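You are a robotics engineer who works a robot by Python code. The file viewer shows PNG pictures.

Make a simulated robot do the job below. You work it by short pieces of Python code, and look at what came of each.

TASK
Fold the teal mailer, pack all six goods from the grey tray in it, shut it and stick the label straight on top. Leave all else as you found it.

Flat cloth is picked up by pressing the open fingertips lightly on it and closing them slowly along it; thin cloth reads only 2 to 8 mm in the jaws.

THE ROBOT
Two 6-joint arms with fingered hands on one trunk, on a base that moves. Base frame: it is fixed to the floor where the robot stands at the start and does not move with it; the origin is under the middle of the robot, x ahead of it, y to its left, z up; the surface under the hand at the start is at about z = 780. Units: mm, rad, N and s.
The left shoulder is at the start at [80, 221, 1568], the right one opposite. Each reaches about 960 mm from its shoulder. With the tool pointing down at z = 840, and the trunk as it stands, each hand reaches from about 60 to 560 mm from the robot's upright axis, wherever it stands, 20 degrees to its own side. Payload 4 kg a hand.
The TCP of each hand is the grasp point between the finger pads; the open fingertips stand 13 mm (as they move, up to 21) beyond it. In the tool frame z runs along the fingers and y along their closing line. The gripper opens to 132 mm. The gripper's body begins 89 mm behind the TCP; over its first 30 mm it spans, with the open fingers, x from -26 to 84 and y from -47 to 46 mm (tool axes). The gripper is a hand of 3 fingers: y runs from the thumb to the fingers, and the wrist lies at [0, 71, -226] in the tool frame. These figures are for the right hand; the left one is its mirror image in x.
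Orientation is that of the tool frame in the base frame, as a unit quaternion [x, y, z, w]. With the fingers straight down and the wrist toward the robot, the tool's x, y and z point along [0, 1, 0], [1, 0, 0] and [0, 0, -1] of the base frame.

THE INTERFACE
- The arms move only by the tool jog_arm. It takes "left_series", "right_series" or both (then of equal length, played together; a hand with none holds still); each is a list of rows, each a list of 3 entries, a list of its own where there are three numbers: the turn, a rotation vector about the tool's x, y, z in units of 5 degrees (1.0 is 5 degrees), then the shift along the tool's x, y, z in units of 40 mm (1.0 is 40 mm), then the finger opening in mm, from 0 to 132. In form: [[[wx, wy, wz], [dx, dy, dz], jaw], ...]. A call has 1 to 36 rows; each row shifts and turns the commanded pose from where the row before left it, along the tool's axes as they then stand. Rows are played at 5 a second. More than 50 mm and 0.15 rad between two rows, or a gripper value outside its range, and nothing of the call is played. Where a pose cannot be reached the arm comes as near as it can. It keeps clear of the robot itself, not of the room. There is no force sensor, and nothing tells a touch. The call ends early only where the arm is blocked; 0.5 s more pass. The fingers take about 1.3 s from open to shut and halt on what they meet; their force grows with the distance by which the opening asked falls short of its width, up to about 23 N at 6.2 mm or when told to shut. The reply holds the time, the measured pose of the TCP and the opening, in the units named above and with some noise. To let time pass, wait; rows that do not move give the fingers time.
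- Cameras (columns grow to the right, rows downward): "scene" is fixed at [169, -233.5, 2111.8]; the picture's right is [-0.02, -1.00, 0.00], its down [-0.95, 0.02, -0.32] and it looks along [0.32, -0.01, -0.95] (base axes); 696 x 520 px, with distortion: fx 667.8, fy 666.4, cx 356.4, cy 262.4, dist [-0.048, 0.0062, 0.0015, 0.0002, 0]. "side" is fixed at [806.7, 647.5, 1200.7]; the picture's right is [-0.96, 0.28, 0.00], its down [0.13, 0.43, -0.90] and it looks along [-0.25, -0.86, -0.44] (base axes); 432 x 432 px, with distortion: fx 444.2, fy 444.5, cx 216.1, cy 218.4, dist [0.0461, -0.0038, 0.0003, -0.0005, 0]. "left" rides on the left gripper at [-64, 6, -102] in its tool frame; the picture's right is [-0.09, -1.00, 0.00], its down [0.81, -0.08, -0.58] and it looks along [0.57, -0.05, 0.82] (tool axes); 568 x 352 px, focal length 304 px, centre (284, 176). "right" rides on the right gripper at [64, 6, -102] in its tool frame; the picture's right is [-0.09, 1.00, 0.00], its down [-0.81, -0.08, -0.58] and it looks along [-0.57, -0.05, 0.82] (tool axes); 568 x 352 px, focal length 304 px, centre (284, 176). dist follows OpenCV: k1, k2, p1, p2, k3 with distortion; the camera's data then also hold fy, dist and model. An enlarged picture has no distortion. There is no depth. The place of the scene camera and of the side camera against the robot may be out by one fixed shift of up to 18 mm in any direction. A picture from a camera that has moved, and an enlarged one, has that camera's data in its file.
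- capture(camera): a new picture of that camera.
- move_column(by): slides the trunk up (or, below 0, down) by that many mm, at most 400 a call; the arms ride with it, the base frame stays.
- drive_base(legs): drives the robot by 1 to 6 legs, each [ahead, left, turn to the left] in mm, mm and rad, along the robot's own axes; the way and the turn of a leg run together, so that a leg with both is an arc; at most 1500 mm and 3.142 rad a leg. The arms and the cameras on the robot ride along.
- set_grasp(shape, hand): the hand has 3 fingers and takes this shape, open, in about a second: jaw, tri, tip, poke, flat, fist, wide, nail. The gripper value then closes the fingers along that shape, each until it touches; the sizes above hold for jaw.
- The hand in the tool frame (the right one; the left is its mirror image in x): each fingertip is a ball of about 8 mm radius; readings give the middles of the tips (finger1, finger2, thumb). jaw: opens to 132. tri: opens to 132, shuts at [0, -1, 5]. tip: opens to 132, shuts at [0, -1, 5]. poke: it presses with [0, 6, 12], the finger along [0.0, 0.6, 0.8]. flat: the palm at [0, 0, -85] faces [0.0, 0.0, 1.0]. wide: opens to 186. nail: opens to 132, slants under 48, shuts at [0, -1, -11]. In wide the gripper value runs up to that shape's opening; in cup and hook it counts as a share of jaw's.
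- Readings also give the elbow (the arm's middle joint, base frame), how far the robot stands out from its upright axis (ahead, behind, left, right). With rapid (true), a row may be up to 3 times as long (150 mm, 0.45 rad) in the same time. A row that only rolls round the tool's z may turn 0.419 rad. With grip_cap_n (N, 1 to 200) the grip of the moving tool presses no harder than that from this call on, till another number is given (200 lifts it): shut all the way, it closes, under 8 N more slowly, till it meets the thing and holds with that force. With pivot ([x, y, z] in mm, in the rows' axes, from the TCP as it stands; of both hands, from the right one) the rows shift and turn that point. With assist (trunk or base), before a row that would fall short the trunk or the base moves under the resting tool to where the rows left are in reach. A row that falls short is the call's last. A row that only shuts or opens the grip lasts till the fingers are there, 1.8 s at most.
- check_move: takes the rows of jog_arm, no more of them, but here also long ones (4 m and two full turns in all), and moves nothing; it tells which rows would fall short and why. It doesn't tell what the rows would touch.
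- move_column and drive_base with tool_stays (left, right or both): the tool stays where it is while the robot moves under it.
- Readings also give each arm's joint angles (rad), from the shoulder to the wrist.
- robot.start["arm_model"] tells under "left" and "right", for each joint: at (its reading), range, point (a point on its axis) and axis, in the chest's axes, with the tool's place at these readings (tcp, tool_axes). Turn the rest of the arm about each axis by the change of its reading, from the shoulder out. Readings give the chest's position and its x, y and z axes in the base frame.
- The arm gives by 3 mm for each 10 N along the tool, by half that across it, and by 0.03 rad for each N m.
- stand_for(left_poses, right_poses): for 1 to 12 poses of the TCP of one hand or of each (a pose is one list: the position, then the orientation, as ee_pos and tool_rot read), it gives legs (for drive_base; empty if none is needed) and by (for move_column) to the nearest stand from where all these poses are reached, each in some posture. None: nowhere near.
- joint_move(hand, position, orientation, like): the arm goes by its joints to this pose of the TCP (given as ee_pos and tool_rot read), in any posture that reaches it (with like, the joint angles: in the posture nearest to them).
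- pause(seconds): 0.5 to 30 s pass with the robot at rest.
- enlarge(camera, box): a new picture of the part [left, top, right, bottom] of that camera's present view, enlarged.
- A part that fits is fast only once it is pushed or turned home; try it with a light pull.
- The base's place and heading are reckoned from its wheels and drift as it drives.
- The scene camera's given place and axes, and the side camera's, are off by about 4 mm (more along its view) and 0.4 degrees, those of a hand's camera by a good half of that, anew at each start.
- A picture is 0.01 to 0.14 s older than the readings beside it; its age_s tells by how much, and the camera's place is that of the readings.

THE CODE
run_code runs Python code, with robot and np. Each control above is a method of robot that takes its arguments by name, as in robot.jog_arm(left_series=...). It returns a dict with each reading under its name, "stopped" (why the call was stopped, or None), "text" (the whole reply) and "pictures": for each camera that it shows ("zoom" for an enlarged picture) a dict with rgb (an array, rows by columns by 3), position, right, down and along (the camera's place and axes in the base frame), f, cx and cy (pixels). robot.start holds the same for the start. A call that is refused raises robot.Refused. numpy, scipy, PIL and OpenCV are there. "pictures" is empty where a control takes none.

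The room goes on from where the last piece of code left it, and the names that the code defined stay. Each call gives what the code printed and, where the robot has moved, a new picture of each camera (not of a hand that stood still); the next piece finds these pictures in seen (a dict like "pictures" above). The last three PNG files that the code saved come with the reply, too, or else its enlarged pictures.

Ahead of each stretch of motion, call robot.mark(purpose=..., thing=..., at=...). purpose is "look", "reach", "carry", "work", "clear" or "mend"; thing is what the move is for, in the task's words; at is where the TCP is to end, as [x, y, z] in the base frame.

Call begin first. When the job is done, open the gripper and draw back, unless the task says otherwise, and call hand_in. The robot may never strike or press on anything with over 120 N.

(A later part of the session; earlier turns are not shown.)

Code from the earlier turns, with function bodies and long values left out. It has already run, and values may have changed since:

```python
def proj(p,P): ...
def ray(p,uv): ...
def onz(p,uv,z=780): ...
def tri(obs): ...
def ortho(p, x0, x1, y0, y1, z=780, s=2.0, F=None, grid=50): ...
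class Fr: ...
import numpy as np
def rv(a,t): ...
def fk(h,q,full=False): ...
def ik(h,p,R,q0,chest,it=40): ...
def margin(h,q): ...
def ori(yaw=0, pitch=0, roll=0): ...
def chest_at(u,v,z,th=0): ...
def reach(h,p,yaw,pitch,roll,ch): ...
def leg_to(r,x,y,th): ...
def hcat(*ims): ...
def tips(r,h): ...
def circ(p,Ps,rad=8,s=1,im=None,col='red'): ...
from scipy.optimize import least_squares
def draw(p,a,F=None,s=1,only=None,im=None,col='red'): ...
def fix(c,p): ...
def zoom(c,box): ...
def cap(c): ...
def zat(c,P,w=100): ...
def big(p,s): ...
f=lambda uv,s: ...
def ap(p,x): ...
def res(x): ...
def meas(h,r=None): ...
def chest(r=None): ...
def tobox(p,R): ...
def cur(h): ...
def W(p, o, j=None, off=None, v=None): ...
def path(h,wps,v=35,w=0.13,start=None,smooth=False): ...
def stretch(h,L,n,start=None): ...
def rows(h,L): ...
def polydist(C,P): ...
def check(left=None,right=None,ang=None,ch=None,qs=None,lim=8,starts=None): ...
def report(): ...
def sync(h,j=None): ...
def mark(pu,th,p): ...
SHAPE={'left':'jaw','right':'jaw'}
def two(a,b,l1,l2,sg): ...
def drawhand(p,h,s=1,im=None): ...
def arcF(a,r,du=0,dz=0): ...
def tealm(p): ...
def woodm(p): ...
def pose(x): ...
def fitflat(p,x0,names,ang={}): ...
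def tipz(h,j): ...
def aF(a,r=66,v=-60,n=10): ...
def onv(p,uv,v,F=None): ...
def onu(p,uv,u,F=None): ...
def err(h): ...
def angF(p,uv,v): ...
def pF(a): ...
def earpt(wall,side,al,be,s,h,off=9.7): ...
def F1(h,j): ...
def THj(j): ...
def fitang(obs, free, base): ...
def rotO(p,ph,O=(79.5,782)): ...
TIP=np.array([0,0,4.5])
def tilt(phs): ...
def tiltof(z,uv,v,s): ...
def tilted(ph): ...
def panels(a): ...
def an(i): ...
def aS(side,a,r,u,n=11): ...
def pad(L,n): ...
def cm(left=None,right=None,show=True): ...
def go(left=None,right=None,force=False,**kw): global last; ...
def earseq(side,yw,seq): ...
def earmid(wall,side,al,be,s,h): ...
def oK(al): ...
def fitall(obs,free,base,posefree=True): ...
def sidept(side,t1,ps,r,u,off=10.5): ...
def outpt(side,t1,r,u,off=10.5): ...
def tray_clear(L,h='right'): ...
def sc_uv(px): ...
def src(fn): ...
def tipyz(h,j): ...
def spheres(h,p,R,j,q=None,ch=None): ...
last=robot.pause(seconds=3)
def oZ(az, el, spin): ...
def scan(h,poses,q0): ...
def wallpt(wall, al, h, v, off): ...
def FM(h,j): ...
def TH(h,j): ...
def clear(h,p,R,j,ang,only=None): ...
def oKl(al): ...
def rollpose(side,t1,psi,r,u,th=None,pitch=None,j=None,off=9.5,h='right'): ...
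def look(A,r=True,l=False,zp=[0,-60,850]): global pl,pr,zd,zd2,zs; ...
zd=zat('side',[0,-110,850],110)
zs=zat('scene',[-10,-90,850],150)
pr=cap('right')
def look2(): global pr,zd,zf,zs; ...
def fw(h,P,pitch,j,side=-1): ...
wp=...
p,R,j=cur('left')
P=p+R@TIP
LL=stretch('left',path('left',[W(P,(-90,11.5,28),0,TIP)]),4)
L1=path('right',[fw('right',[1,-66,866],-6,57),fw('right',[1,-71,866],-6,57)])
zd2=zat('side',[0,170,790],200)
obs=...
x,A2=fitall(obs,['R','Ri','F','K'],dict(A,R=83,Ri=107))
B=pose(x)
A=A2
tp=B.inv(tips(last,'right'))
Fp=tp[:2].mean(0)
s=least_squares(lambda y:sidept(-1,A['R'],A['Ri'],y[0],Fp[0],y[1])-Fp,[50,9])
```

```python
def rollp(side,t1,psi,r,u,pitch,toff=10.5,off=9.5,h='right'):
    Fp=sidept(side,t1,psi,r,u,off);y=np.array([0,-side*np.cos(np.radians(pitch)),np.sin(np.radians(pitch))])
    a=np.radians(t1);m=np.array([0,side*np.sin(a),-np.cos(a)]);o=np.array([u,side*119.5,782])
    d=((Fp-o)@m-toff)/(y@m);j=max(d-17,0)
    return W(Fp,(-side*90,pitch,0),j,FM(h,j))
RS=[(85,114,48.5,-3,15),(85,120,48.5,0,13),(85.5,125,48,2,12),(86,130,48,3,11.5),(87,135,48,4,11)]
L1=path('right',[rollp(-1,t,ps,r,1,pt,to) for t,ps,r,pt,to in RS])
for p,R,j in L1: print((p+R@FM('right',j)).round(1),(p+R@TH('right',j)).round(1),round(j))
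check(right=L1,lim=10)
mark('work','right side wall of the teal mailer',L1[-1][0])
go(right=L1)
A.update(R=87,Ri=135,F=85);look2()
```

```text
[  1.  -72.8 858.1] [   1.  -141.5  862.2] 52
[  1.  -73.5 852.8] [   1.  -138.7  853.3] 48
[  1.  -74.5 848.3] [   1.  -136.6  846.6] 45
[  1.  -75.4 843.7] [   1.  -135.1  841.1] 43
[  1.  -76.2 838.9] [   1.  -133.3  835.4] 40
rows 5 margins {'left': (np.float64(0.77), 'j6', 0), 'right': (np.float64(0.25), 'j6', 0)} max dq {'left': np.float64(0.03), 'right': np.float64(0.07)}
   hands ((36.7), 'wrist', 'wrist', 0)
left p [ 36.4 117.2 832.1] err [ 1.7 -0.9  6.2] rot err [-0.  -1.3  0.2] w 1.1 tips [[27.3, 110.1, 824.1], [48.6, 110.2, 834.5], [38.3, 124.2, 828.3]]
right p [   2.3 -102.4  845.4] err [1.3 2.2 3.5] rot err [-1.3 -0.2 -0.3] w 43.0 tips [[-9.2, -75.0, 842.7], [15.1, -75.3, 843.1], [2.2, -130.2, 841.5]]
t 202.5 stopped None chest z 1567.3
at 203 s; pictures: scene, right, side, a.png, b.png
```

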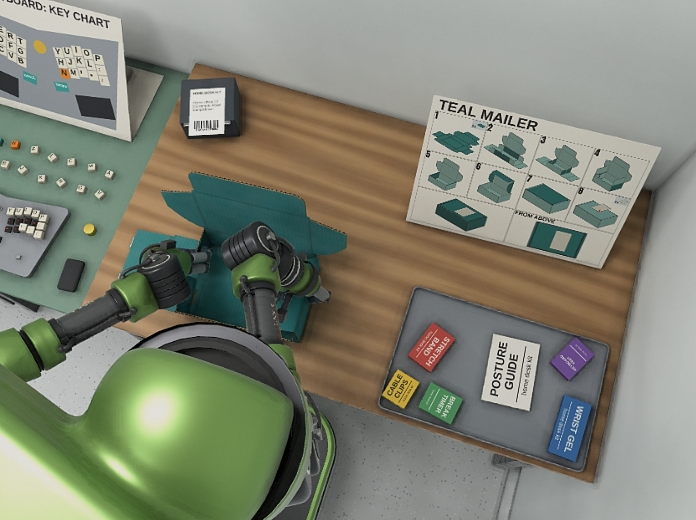

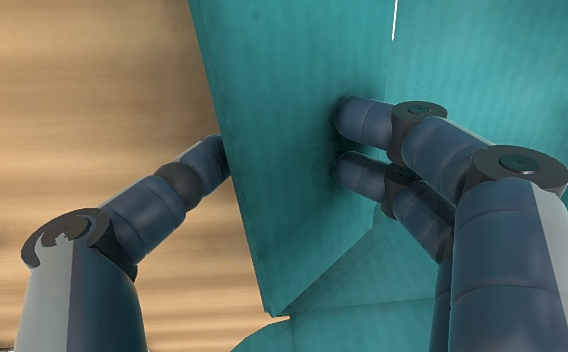

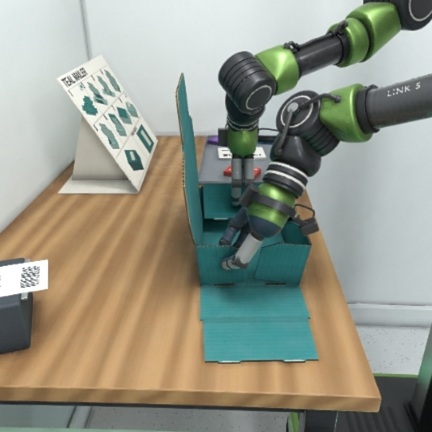

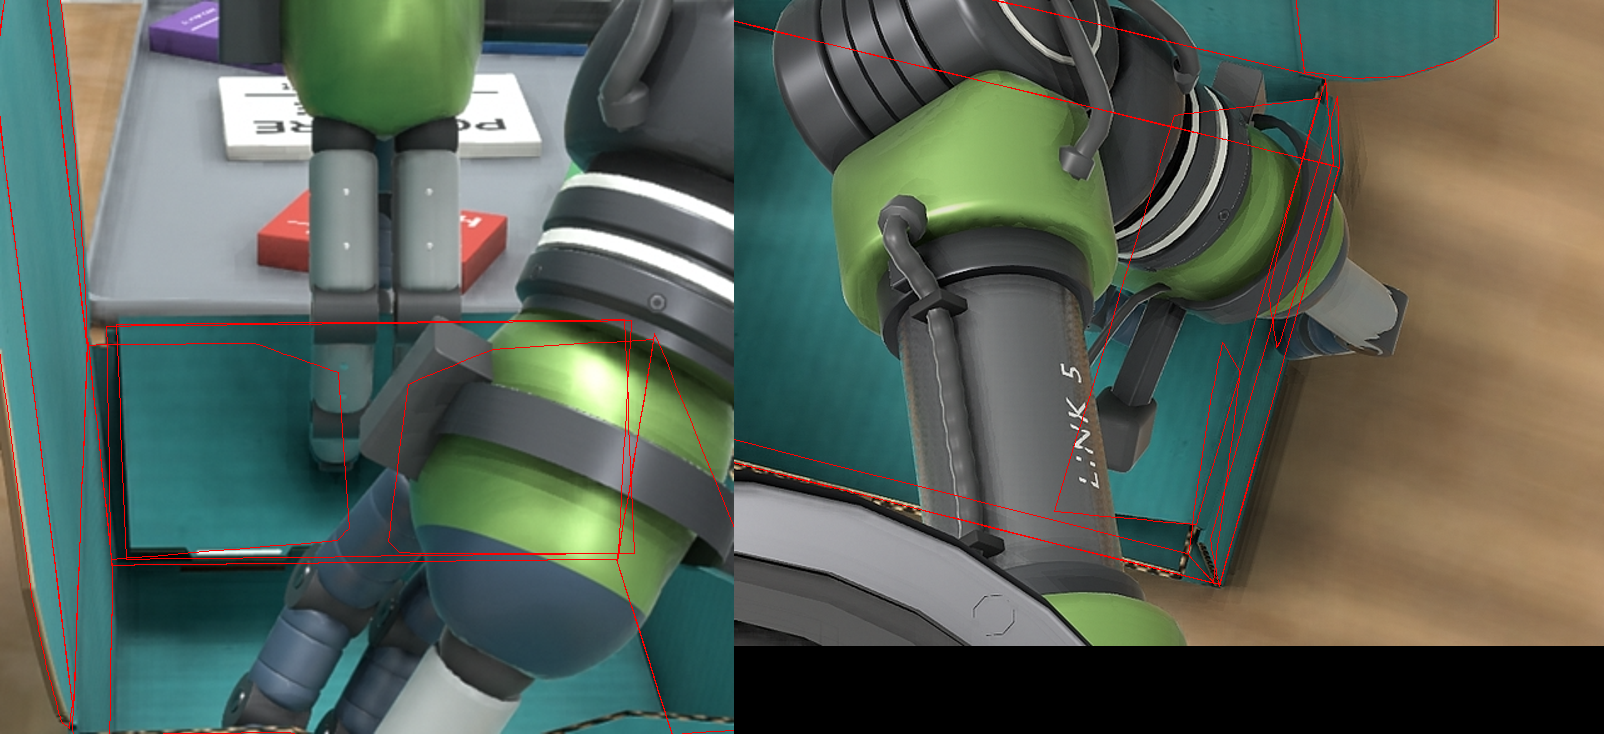

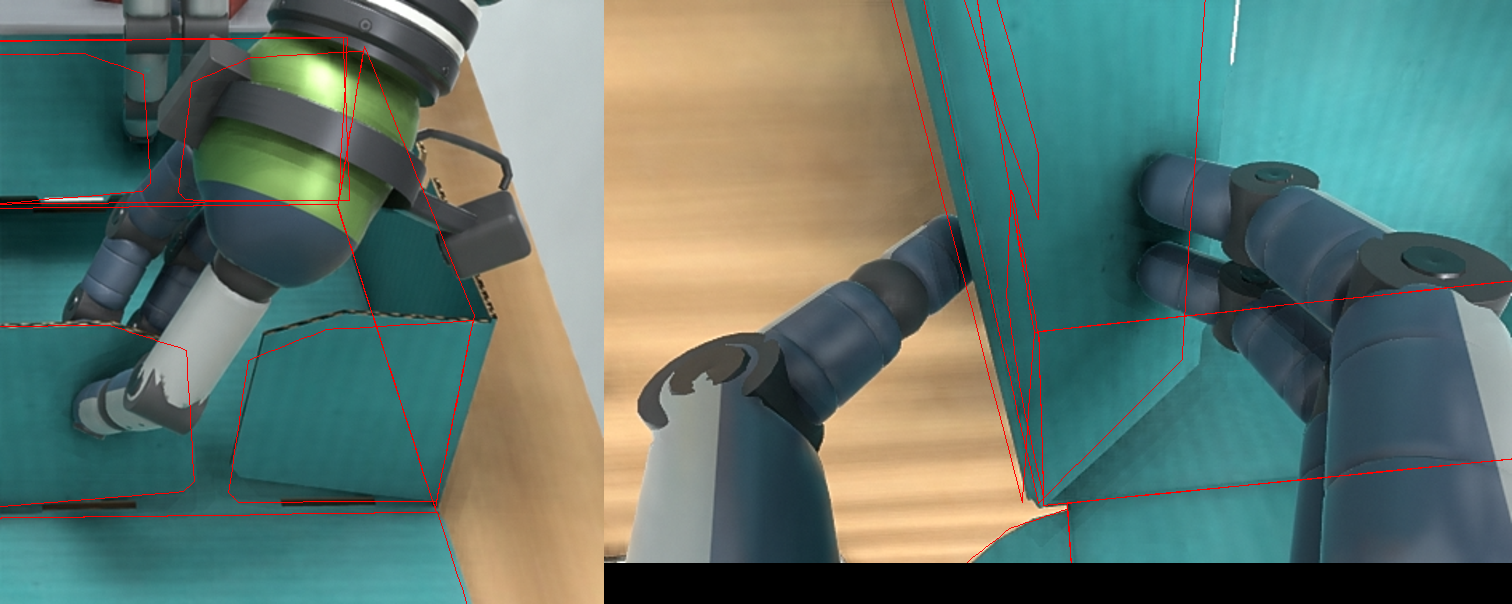

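```python
RS=[(88.5,142,48,4,10.5),(89.5,149,48.5,4,10.5),(90,156,49,4,10),(90,162,50,3,10),(90,168,51,3,10),(90,173,52,2,9.5)]
L1=path('right',[rollp(-1,t,ps,r,0,pt,to) for t,ps,r,pt,to in RS])
for p,R,j in L1: print((p+R@FM('right',j)).round(1),(p+R@TH('right',j)).round(1),round(j))
check(right=L1,lim=10)
mark('work','right side wall of the teal mailer',L1[-1][0])
go(right=L1)
A.update(R=90,Ri=171,F=82);look2()
```

```text
[ -0.  -78.1 832.6] [  -0.  -131.3  829.4] 36
[  0.  -81.  826.8] [  -0.  -130.4  823.8] 32
[  0.  -85.  821.8] [  -0.  -129.5  819.2] 28
[  0.  -89.1 817.8] [  -0.  -129.5  816.2] 23
[  0.  -93.6 814.2] [  -0.  -129.5  812.8] 19
[ -0.  -97.7 811.4] [  -0.  -129.   810.8] 14
rows 6 margins {'left': (np.float64(0.77), 'j6', 5), 'right': (np.float64(0.4), 'j6', 0)} max dq {'left': np.float64(0.03), 'right': np.float64(0.04)}
   hands ((49.5), 'wrist', 'wrist', 5)
left p [ 35.6 118.8 832.1] err [1.  0.7 6.2] rot err [-0.3 -1.7  0.3] w 0.7 tips [[26.6, 111.6, 824.1], [47.8, 111.8, 834.6], [37.6, 125.8, 828.3]]
right p [   4.5 -105.2  830.1] err [ 4.5  7.9 14.2] rot err [ 1.8 -0.8 -0. ] w 48.4 tips [[-6.7, -67.4, 828.8], [17.2, -66.6, 828.2], [5.4, -131.4, 825.0]]
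t 204.3 stopped None chest z 1568.2
at 204 s; pictures: scene, right, side, a.png, b.png
```

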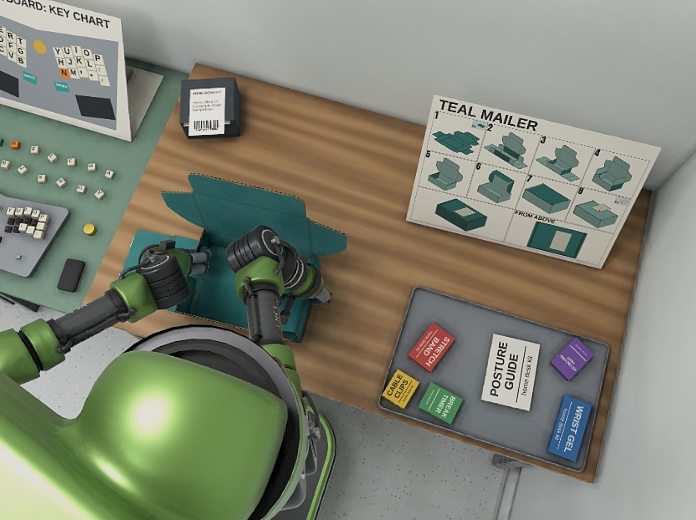

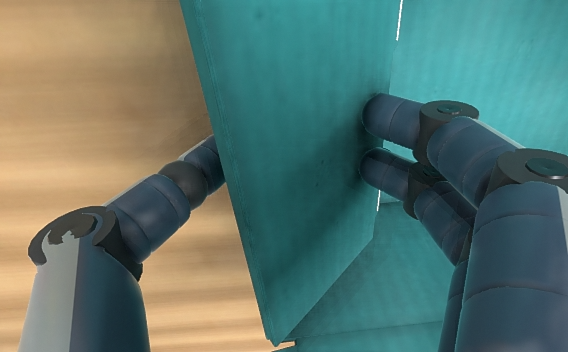

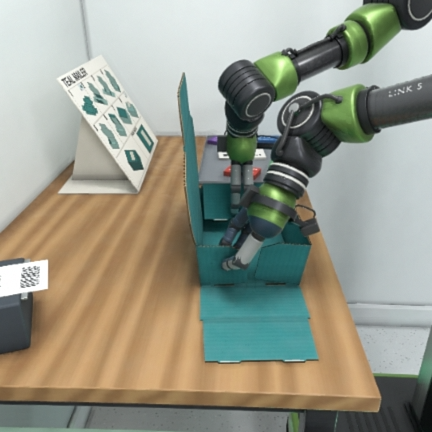

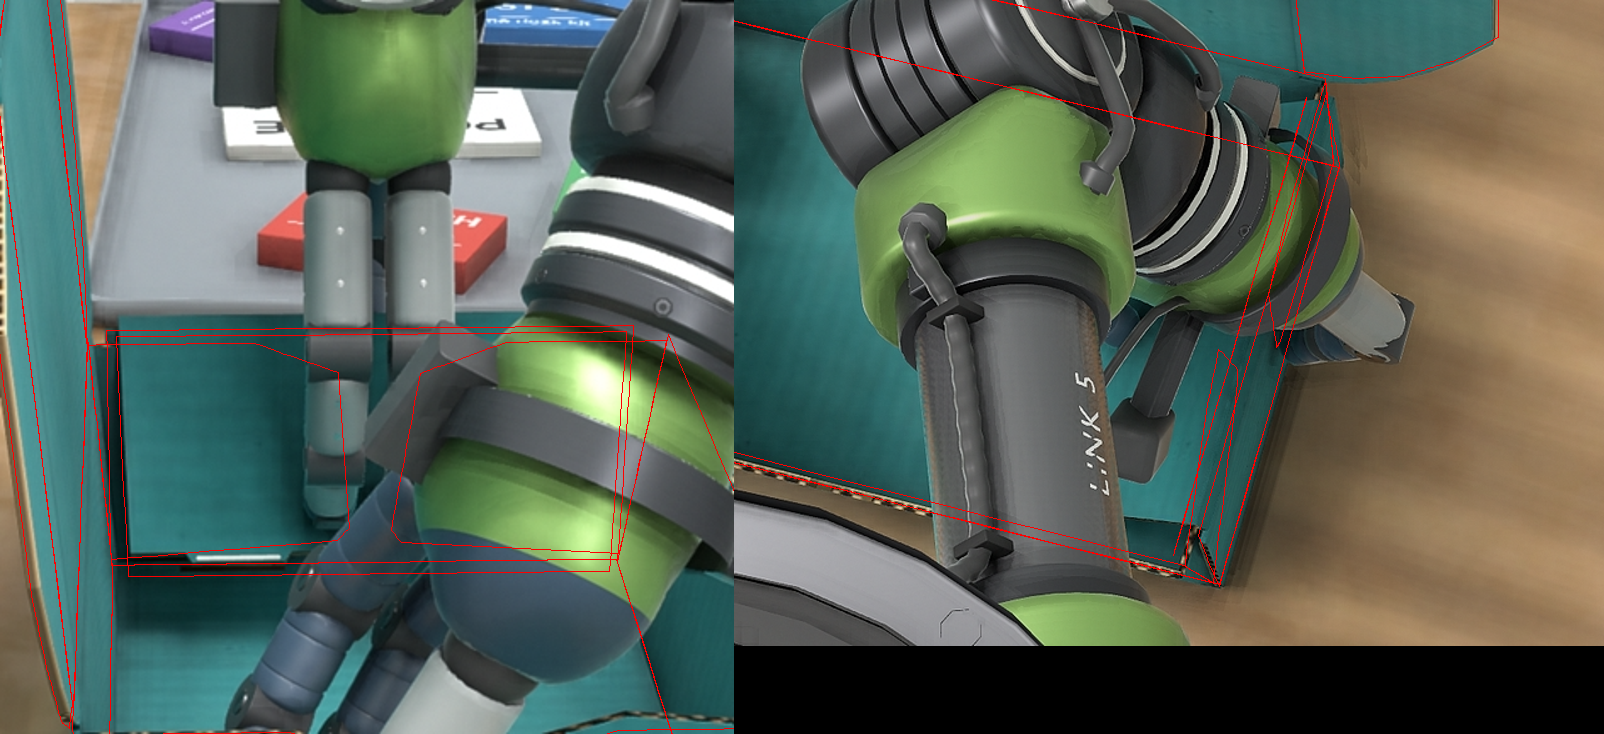

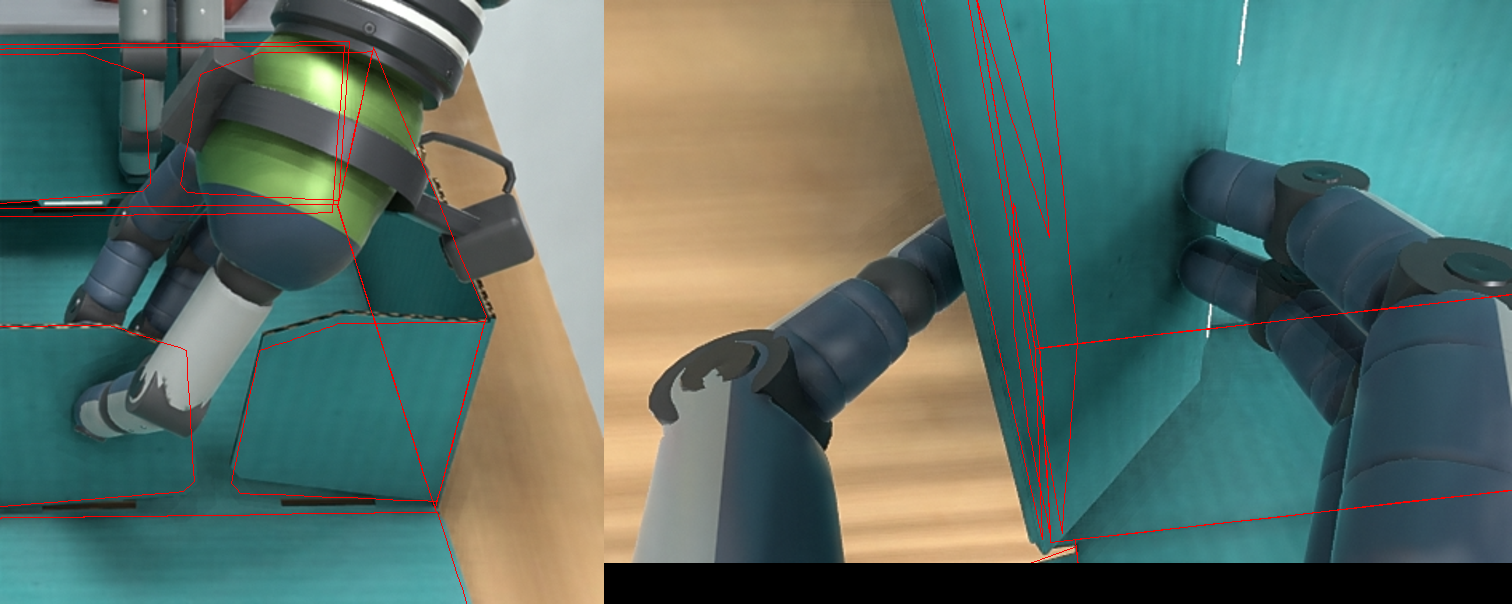

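```python
L1=path('right',[fw('right',[0,-84,820],3,30),fw('right',[1,-75,830],3,40)])
mark('mend','right side wall of the teal mailer',L1[-1][0])
go(right=L1)
A.update(R=89,Ri=133,F=80);look2()
ch=chest();qL=np.array(last['left_joint angles'])
q=scan('left',[([0,115,870],oZ(-90,el,s),(el,s)) for el,s in((70,-80),(60,-60),(50,-40),(45,-7),(35,-7),(25,-7),(15,-7),(8,-7))],qL)
q=scan('left',[([-25,110,865],ori(y,-8,0),y) for y in(-110,-140,-170,-188)],qL)
q=scan('left',[([-25,110,865],ori(-180,-8,r),r) for r in(10,20,30,40,50)],q)
```

```text
left p [ 35.7 117.9 832.4] err [ 1.  -0.1  6.5] rot err [-0.1 -1.3  0.3] w 0.8 tips [[26.6, 110.8, 824.4], [47.9, 110.9, 834.8], [37.5, 124.9, 828.6]]
right p [   3.1 -102.3  834.6] err [2.1 0.9 1.1] rot err [-0.7 -0.3 -0.5] w 45.8 tips [[-8.1, -68.4, 831.1], [15.2, -68.6, 830.7], [2.6, -131.5, 829.2]]
t 205.1 stopped None chest z 1567.1
(70, -80) e 0.000 min margin 0.34 j6 [-0.32 -0.15  0.    1.58 -0.27 -1.67 -1.03]
(60, -60) e 0.000 min margin 0.26 j6 [-0.15 -0.12  0.    1.52 -0.03 -1.74 -0.93]
(50, -40) e 0.000 min margin 0.17 j6 [ 0.01 -0.07  0.    1.4   0.21 -1.84 -0.83]
(45, -7) e 0.000 min margin 0.01 j6 [ 0.13  0.02  0.    1.18  0.5  -2.   -0.47]
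(35, -7) e 0.000 min margin 0.02 j6 [ 0.21  0.08  0.    1.01  0.56 -1.99 -0.65]
(25, -7) e 0.000 min margin 0.05 j6 [ 0.27  0.18  0.    0.76  0.59 -1.96 -0.85]
(15, -7) e 0.018 min margin 0.04 j6 [ 0.31  0.26  0.    0.54  0.61 -1.96 -1.04]
(8, -7) e 0.101 min margin 0.00 j6 [ 0.32  0.24  0.    0.54  0.63 -2.01 -1.13]
-110 e 0.000 min margin 0.27 j6 [-0.74 -0.12  0.    1.47 -0.74 -1.74 -1.1 ]
-140 e 0.000 min margin 0.62 j6 [-0.78 -0.25  0.    1.59 -0.85 -1.39 -1.42]
-170 e 0.000 min margin 0.77 j2 [-0.71 -0.38  0.    1.68 -0.85 -0.93 -1.8 ]
-188 e 0.000 min margin 0.72 j2 [-0.59 -0.43  0.    1.72 -0.67 -0.63 -2.21]
10 e 0.000 min margin 0.69 j2 [-0.5  -0.46  0.    1.73 -0.61 -0.54 -2.1 ]
20 e 0.000 min margin 0.52 j7 [-0.31 -0.49  0.    1.71 -0.17 -0.34 -2.48]
30 e 0.391 min margin 0.00 j7 [-0.08 -0.49  0.    1.67  0.76 -0.34 -3.  ]
40 e 0.907 min margin 0.00 j7 [ 0.24 -0.42  0.    1.56  1.23 -0.63 -3.  ]
50 e 1.064 min margin 0.00 j7 [ 0.43 -0.33  0.    1.38  1.41 -0.86 -3.  ]
at 205 s; pictures: scene, right, side, a.png, b.png
```

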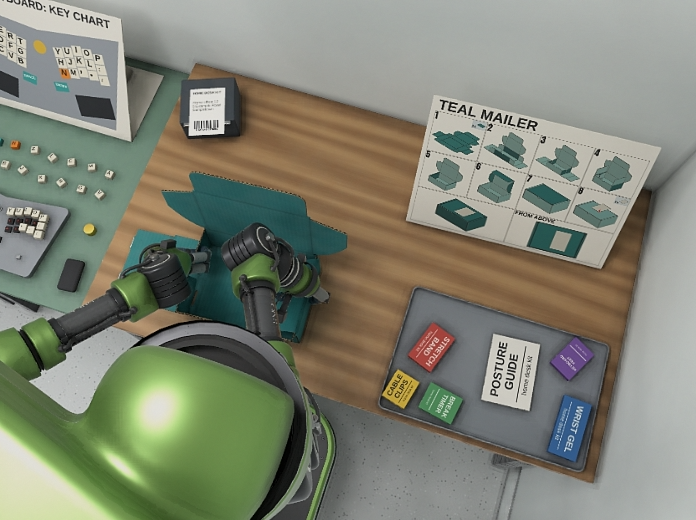

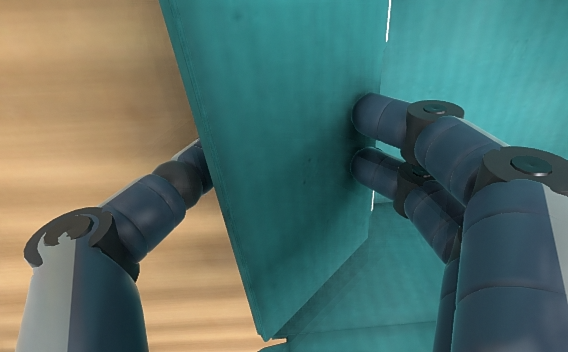

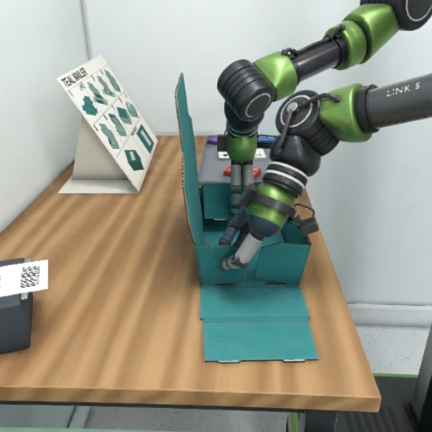

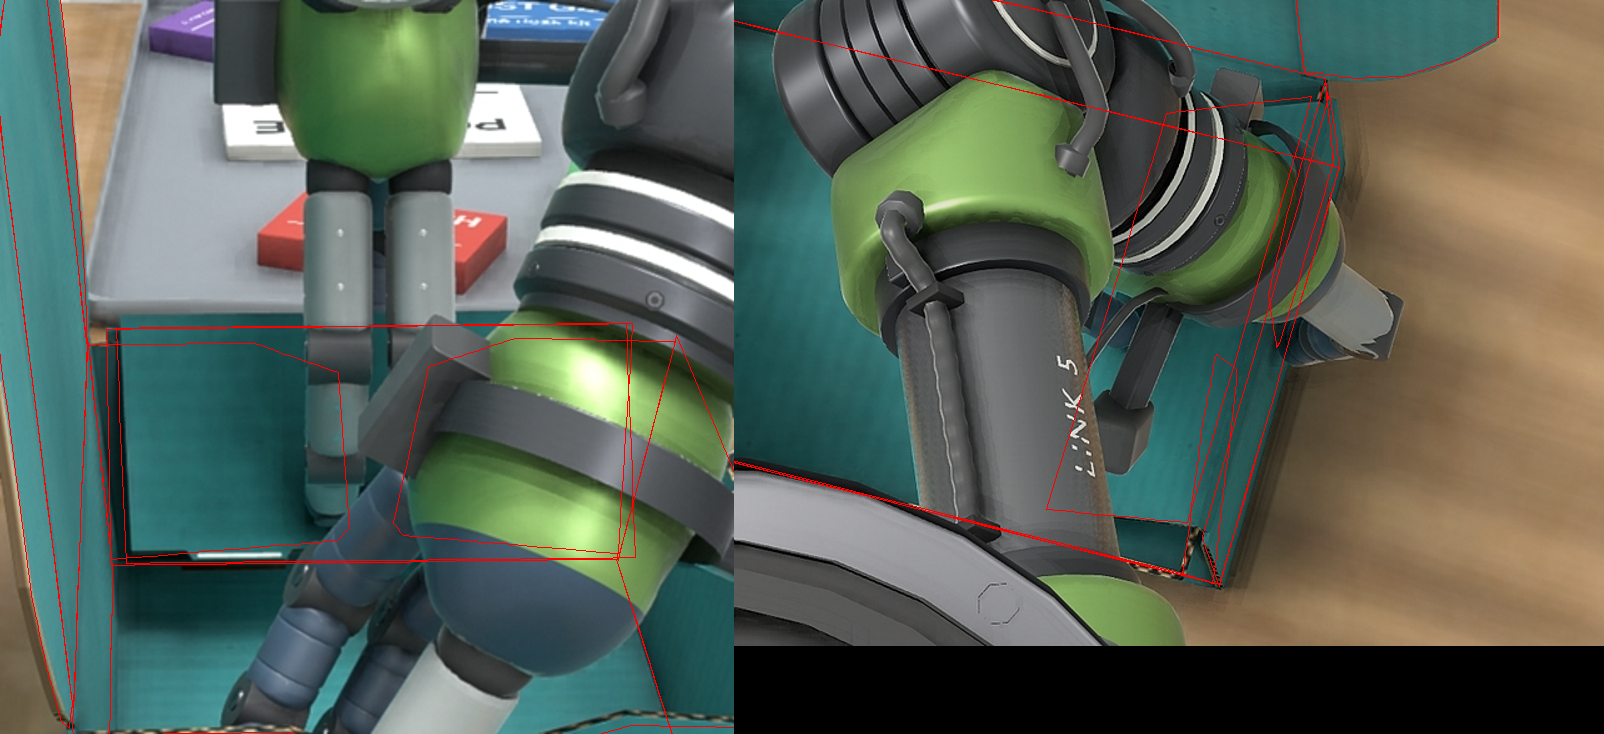

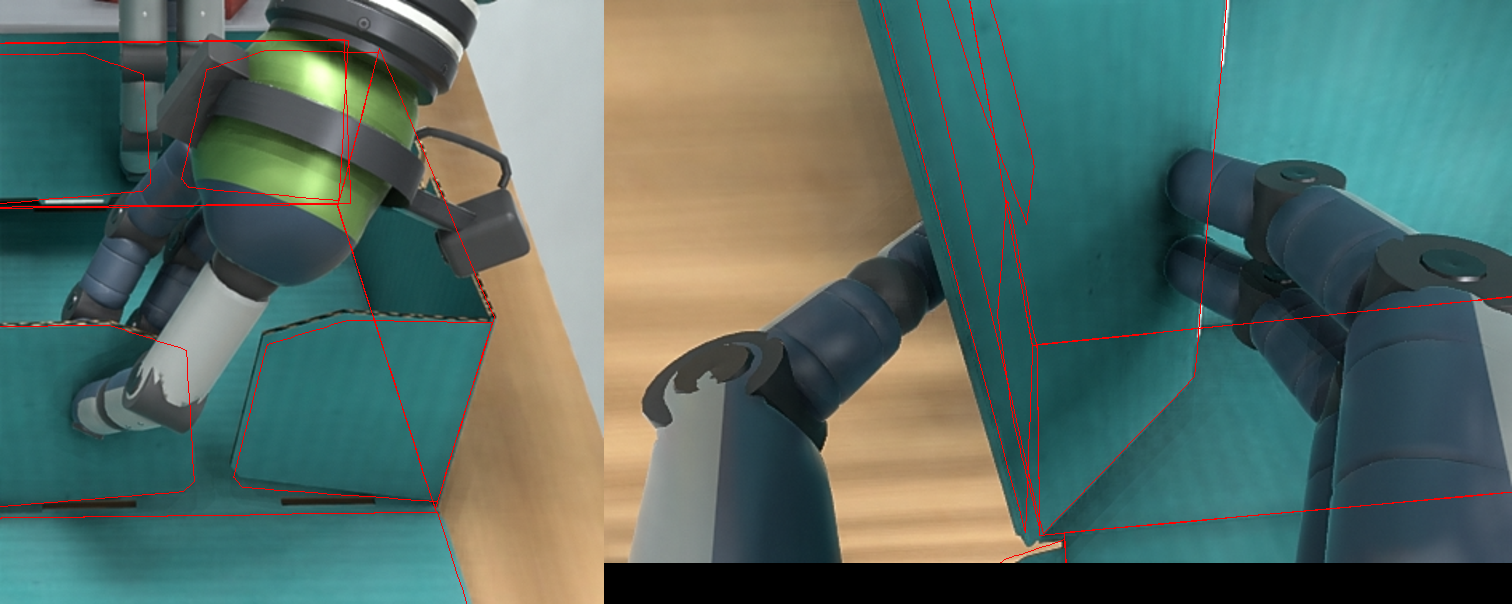

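```python
def span(h,T,Fm,lean=0):
    # hand pose with thumb tip centre at T and the mid of the finger tips at Fm; lean: roll about the closing line
    T=np.array(T,float);Fm=np.array(Fm,float);d=np.linalg.norm(Fm-T);y=(Fm-T)/d
    js=np.arange(0,186.1,.5) if SHAPE[h]=='wide' else np.arange(0,132.1,.5)
    j=float(np.interp(d,[np.linalg.norm(FM(h,x)-TH(h,x)) for x in js],js))
    z=np.array([0,0,-1.]);z-=y*(z@y);z/=np.linalg.norm(z);z=rv(y,np.radians(lean))@z;R=np.array([np.cross(y,z),y,z]).T
    return W((T+Fm)/2,R,j,(FM(h,j)+TH(h,j))/2)
def eartop(wall,side,al,be,s,up=8.5):
    hh=np.interp(s,[0,50,75],[76,72,60])+1+up
    return earpt(wall,side,al,be,s,hh,0)
print(eartop('K',1,79,94,46),eartop('K',1,90,94,46),wallpt('F',79,64,95,9.5),wallpt('F',90,64,95,9.5))
p,R,j=cur('left')
wp=[W(p+[2,0,10],R,14),W(p+[-6,3,34],(-96,10,24),30),W([14,124,890],(-115,7,16),60),W([-8,122,905],(-142,0,8),96),W([-24,113,898],(-163,-6,3),126),span('left',[48,114,884],[-106,96,862])]
L1=path('left',wp,v=35,w=0.14)
for p_,R_,j_ in L1: print((p_+R_@FM('left',j_)).round(0),(p_+R_@TH('left',j_)).round(0),round(j_))
pr_,Rr_,jr_=cur('right');RL=path('right',[W(pr_+[0,1,2],Rr_,47)])
q=check(left=L1,right=RL,ang=dict(A,K=80,F=79,Kl=94),lim=14);cm(left=L1,right=RL)
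```

```text
[ 50.06713651 114.29120221 871.07256909] [ 33.61205369 114.29120221 863.82      ] [-101.03723395   95.          843.01145428] [-89.  95. 846.]
[ 38. 102. 834.] [ 40. 133. 829.] 14
[ 27.  98. 859.] [ 35. 143. 852.] 30
[ 18.  94. 869.] [ 33. 149. 862.] 40
[  8.  91. 879.] [ 32. 153. 871.] 50
[ -2.  89. 890.] [ 32. 158. 881.] 60
[-14.  87. 892.] [ 33. 159. 886.] 69
[-26.  86. 895.] [ 34. 159. 891.] 78
[-39.  86. 898.] [ 36. 159. 896.] 87
[-52.  87. 900.] [ 37. 157. 901.] 96
[-65.  87. 895.] [ 40. 151. 901.] 106
[-78.  89. 891.] [ 43. 143. 901.] 116
[-91.  92. 886.] [ 45. 134. 901.] 126
[-99.  94. 873.] [ 47. 125. 892.] 133
[-106.   96.  862.] [ 48. 114. 884.] 139
rows 14 margins {'left': (np.float64(0.71), 'j6', 1), 'right': (np.float64(0.39), 'j6', 13)} max dq {'left': np.float64(0.22), 'right': np.float64(0.02)}
   left/f1tip/Kl (2.0, 0); left/f1d/Kl (7.0, 0); left/f1m/Kl (11.8, 0); left/f2tip/Kl (3.1, 0); left/f2d/Kl (8.1, 0); left/thtip/Kl (9.1, 0); right/thtip/Kr (10.4, 13); right/thtip/R (4.6, 0); right/thd/R (9.2, 13); right/f1tip/Ri (-2.0, 0); right/f1d/Ri (7.6, 0); right/f2tip/Ri (-2.0, 0); right/f2d/Ri (7.6, 0); hands ((44.1), 'wrist', 'wrist', 0); left/f1tip/F (4.6, 13); left/f2tip/F (1.9, 13); left/f1tip/Fl (8.5, 13); left/f1d/F (9.3, 13); left/f2d/F (7.7, 13); left/f1d/Fl (13.2, 13)
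check_move: every row is in reach
at 205 s; pictures: scene, side
```

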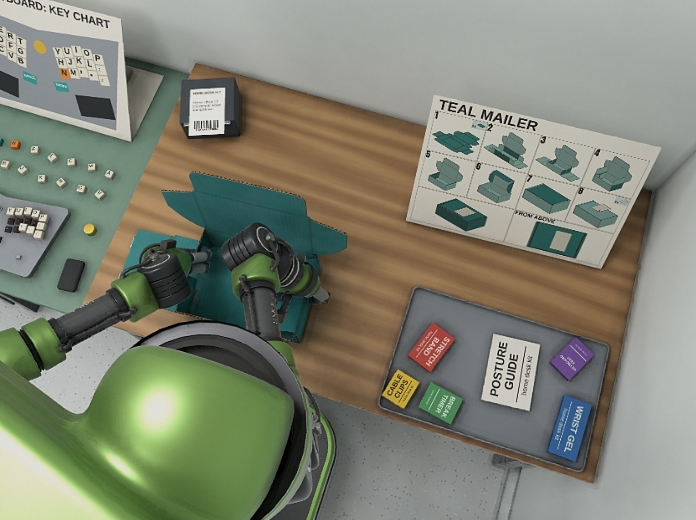

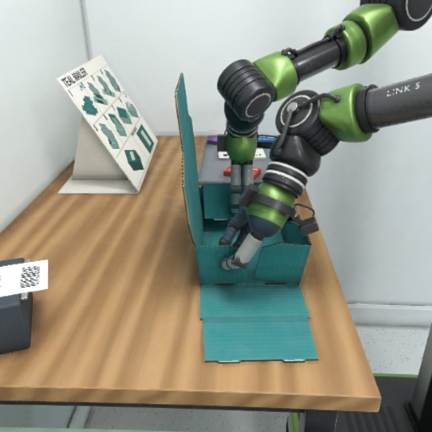

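```python
wp[-1]=span('left',[49,114,886],[-109,96,865])
L1=path('left',wp,v=35,w=0.14)
mark('reach','front and back walls of the teal mailer',L1[-1][0])
go(left=L1)
A.update(K=80,Kl=94,F=80)
zd2=zat('side',[0,170,790],200);x,_=fitflat(zd2,[0,0,0],['L','Li']);print(x)
zd=zat('side',[0,115,850],170);zs=zat('scene',[0,90,850],150);pl=cap('left')
hcat(draw(zd,A,s=1.7),draw(zs,A,s=1.25)).save('a.png');draw(pl,A,s=2.4).save('b.png')
```

```text
left p [-29.8 103.3 879.8] err [ 0.8 -1.7  3.8] rot err [ 0.  -0.8  0.1] w 140.7 tips [[-110.3, 105.4, 865.9], [-107.2, 82.3, 866.4], [50.5, 112.3, 890.8]]
right p [   1.1 -103.2  833.3] err [ 0.1  0.1 -0.2] rot err [-1.5 -0.1 -0.4] w 44.7 tips [[-10.6, -72.2, 829.6], [13.9, -71.3, 829.3], [-0.2, -134.3, 829.4]]
t 208.6 stopped None chest z 1567.5
[-2.56 -2.33  0.34]
at 209 s; pictures: scene, left, side, a.png, b.png
```

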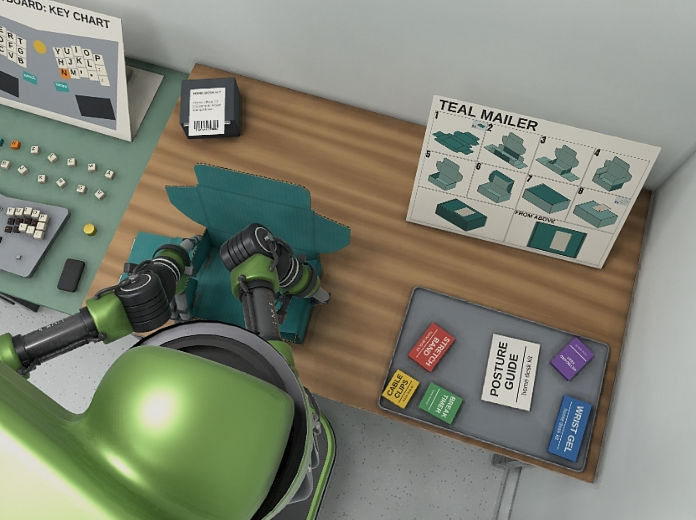

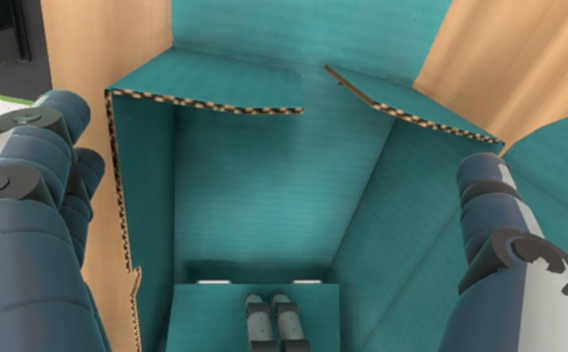

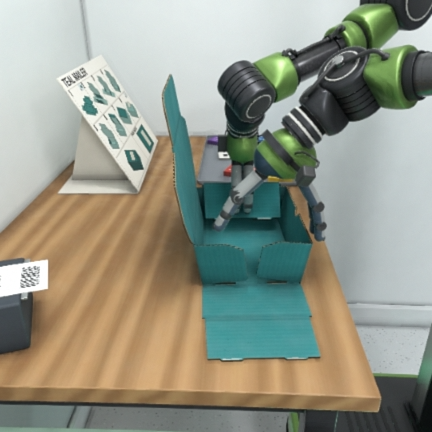

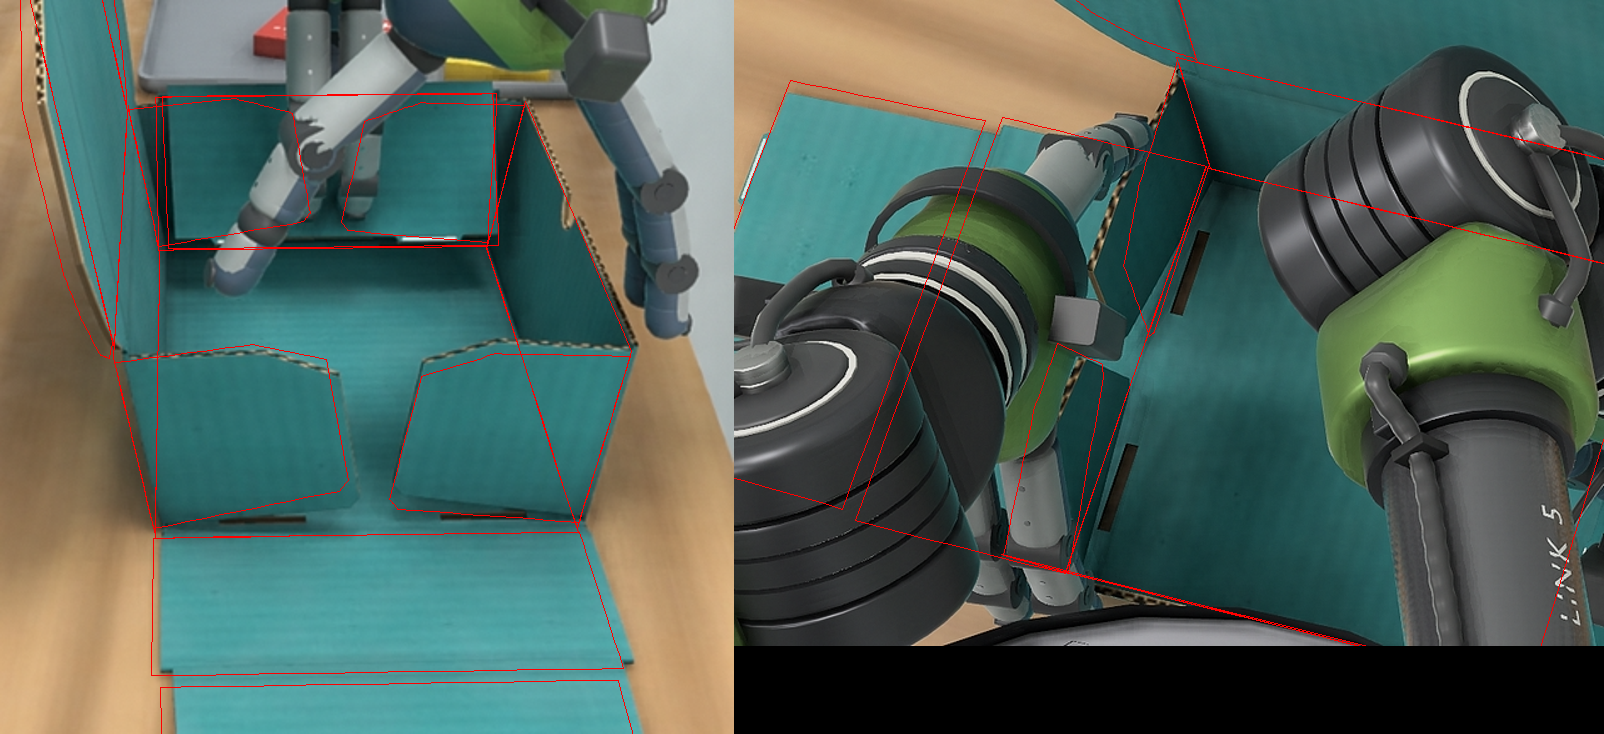

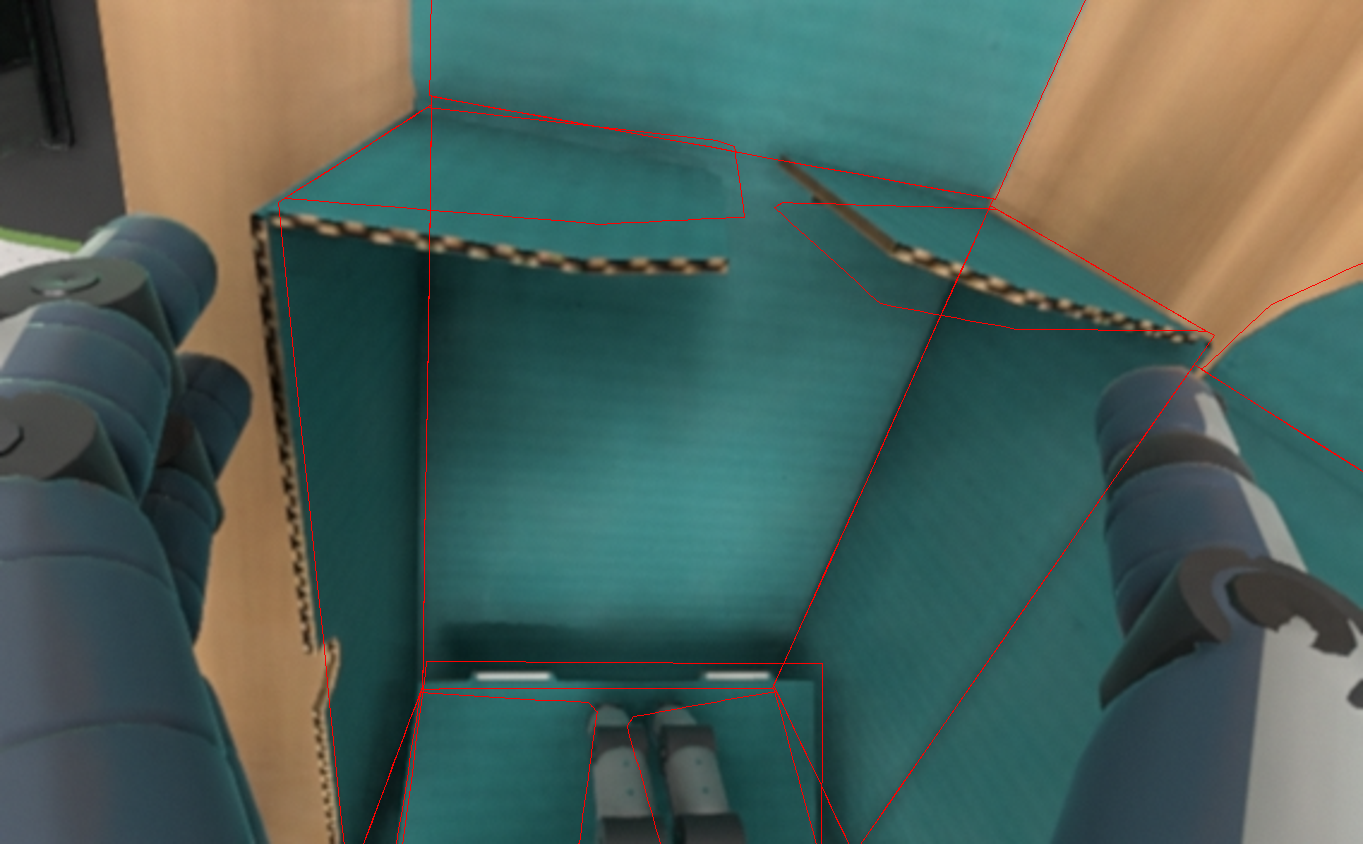

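```python
obs=[(pl,f((258,215),2.4),'F',2),(pl,f((727,266),2.4),'Fl',3),(pl,f((590,266),2.4),'Fl',4),(pl,f((897,251),2.4),'Kl',3),(pl,f((782,158),2.4),'Kl',2),(pl,f((1205,338),2.4),'Kl',5),(pl,f((416,108),2.4),'base',1),(pl,f((991,205),2.4),'base',2),
(zd,f((338,375),1.7),'Kl',3),(zd,f((262,352),1.7),'Kl',4),(zd,f((424,361),1.7),'Fl',3),(zd,f((496,340),1.7),'Fl',4),(zd,f((636,346),1.7),'F',2),(zd,f((120,352),1.7),'K',2),(zd,f((634,661),1.7),'L',1),(zd,f((161,670),1.7),'L',2),(zs,f((1180-734,68),1.25),'K',2),(pl,f((420,690),2.4),'base',0)]
x,A2=fitall(obs,['F','K','Fl','Kl'],dict(A,Kl=80,Fl=90));B=pose(x);A=A2
for a,b in((3,8),(1,10),(2,11),(0,12)):
    X,r=tri([obs[a][:2],obs[b][:2]]);print(obs[a][2:],B.inv(X).round(1),np.round(r,1),panels(A)[obs[a][2]][obs[a][3]].round(1))
print(eartop('K',1,A['K'],A['Kl'],46));report()
hcat(draw(zd,A,s=1.4),draw(pl,A,s=1.7)).save('a.png')
```

```text
[-1.79 -1.89  0.36] {'F': 80.4, 'K': 80.0, 'Fl': 90.0, 'Kl': 83.3} res [ 1.1  0.4 -0.7  0.2 -1.1 -0.1 -0.5 -0.7 -0.4  0.4 -1.8 -0.3  1.1 -0.6
 -1.6 -0.6 -0.9 -0.1 -0.5  0.5 -0.5  0.3  0.5  0.8  0.1 -0.1  0.2  0.8
 -1.   0.3 -0.2  0.4 -0.8 -1.4 -0.1  1.7]
('Kl', 3) [ 16.3 126.2 854.5] [0.8 0.8] [ 16.6 126.2 853.3]
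('Fl', 3) [-15.6 118.4 854.7] [0.4 0.4] [-15.6 117.5 852.9]
('Fl', 4) [-41.4 118.1 862.6] [0.2 0.2] [-42.2 117.5 860.5]
('F', 2) [-92.8 117.8 859.1] [0.5 0.5] [-92.5 117.5 858.1]
[ 48.77807172 122.8513398  870.53269839]
left p [-27.3 105.3 879.8] err [ 0.8 -1.7  3.8] rot err [ 0.  -0.8  0.1] w 140.7 tips [[-107.8, 108.0, 865.9], [-104.8, 84.8, 866.4], [53.0, 113.9, 890.8]]
right p [   2.2 -101.3  833.3] err [ 0.1  0.1 -0.2] rot err [-1.5 -0.1 -0.4] w 44.7 tips [[-9.3, -70.2, 829.6], [15.2, -69.5, 829.3], [0.7, -132.4, 829.4]]
t 208.6 stopped None chest z 1567.5
at 209 s; pictures: a.png
```

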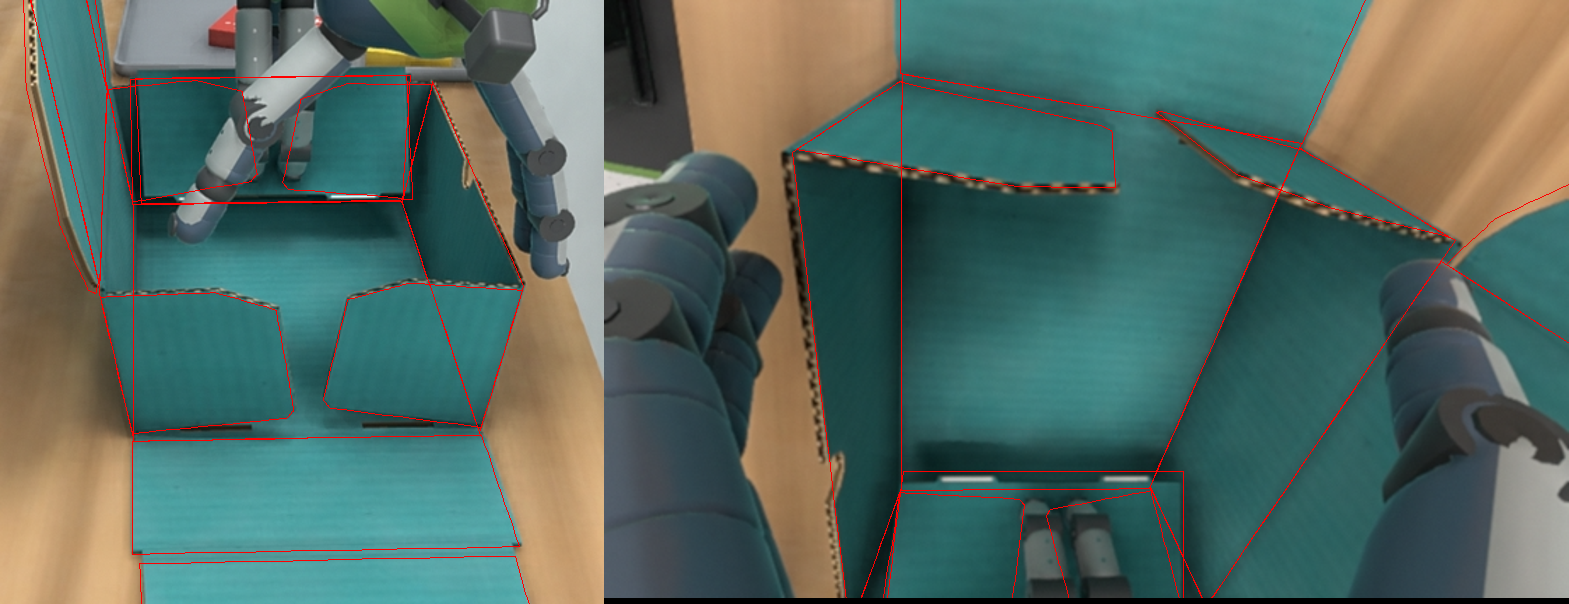

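```python
to=np.array([1.5,-2,4.]);fo=np.array([0,-1.7,1.])
def sq(al,dz=0,du=0,gap=0):
    T=eartop('K',1,al,83.3,44,up=9.3+gap)-to-[0,0,dz];Fm=wallpt('F',al,64,99,9.7+gap)-fo+[du,0,0]
    return span('left',T,Fm)
wp=[sq(80,gap=8),sq(80,gap=3),sq(80),sq(82,1.5,.5),sq(84,3,1),sq(86,4,1.5),sq(88,4,2),sq(89,4,2)]
L1=path('left',wp,w=0.14)
for p_,R_,j_ in L1: print((p_+R_@FM('left',j_)).round(0),(p_+R_@TH('left',j_)).round(0),round(j_))
pr_,Rr_,jr_=cur('right');RL=[(pr_,Rr_,jr_)]*2+path('right',[W(pr_+[0,1,2],Rr_,48)])
check(left=L1,right=RL,ang=dict(A,K=85,F=85),lim=6)
mark('work','front and back walls of the teal mailer',L1[-1][0])
go(left=L1,right=RL)
A.update(K=88,F=88,Ri=128)
def look3():
    global zd,zs,pl,pr
    zd=zat('side',[0,115,850],170);zs=zat('scene',[0,0,850],200);pl=cap('left');pr=cap('right')
    hcat(draw(zd,A,s=1.7),draw(zs,A,s=1.25)).save('a.png');hcat(draw(pl,A,s=1.6),draw(pr,A,s=1.2)).save('b.png')
look3()
```

```text
[-108.  101.  841.] [ 51. 125. 875.] 147
[-103.  101.  842.] [ 50. 125. 870.] 140
[-100.  101.  842.] [ 49. 125. 867.] 136
[-97. 101. 843.] [ 46. 125. 865.] 130
[-95. 101. 843.] [ 43. 125. 862.] 124
[-92. 101. 844.] [ 40. 125. 860.] 118
[-89. 101. 844.] [ 37. 125. 859.] 113
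[-88. 101. 845.] [ 36. 125. 858.] 110
rows 8 margins {'left': (np.float64(0.75), 'j2', 0), 'right': (np.float64(0.39), 'j6', 7)} max dq {'left': np.float64(0.19), 'right': np.float64(0.02)}
   right/thtip/Kr (4.4, 0); right/thtip/R (0.3, 1); right/thd/R (5.2, 1); right/f1tip/Ri (-5.3, 0); right/f1d/Ri (4.4, 0); right/f2tip/Ri (-5.4, 0); right/f2d/Ri (4.3, 0); hands ((70.5), 'wrist', 'wrist', 7); left/f2d/F (-7.9, 7); left/thtip/Kl (-8.1, 7); left/f1d/F (-3.4, 7); left/f2tip/F (-8.0, 7); left/f1tip/F (-3.5, 7); left/f1d/Fl (-1.3, 7); left/f1tip/Fl (-1.6, 7); left/thd/Kl (1.6, 7)
left p [-25.3 112.7 858.5] err [2.  0.2 2.6] rot err [-0.3 -0.8  0.2] w 109.2 tips [[-88.7, 112.4, 845.9], [-83.6, 88.4, 846.3], [37.2, 124.8, 862.1]]
right p [   2.4 -100.8  833. ] err [ 0.3 -0.5 -2.5] rot err [-1.8  0.1 -0.7] w 48.3 tips [[-9.2, -66.7, 828.4], [15.3, -67.4, 828.5], [2.0, -132.7, 828.1]]
t 211.6 stopped None chest z 1567.6
at 212 s; pictures: scene, right, left, side, a.png, b.png
```

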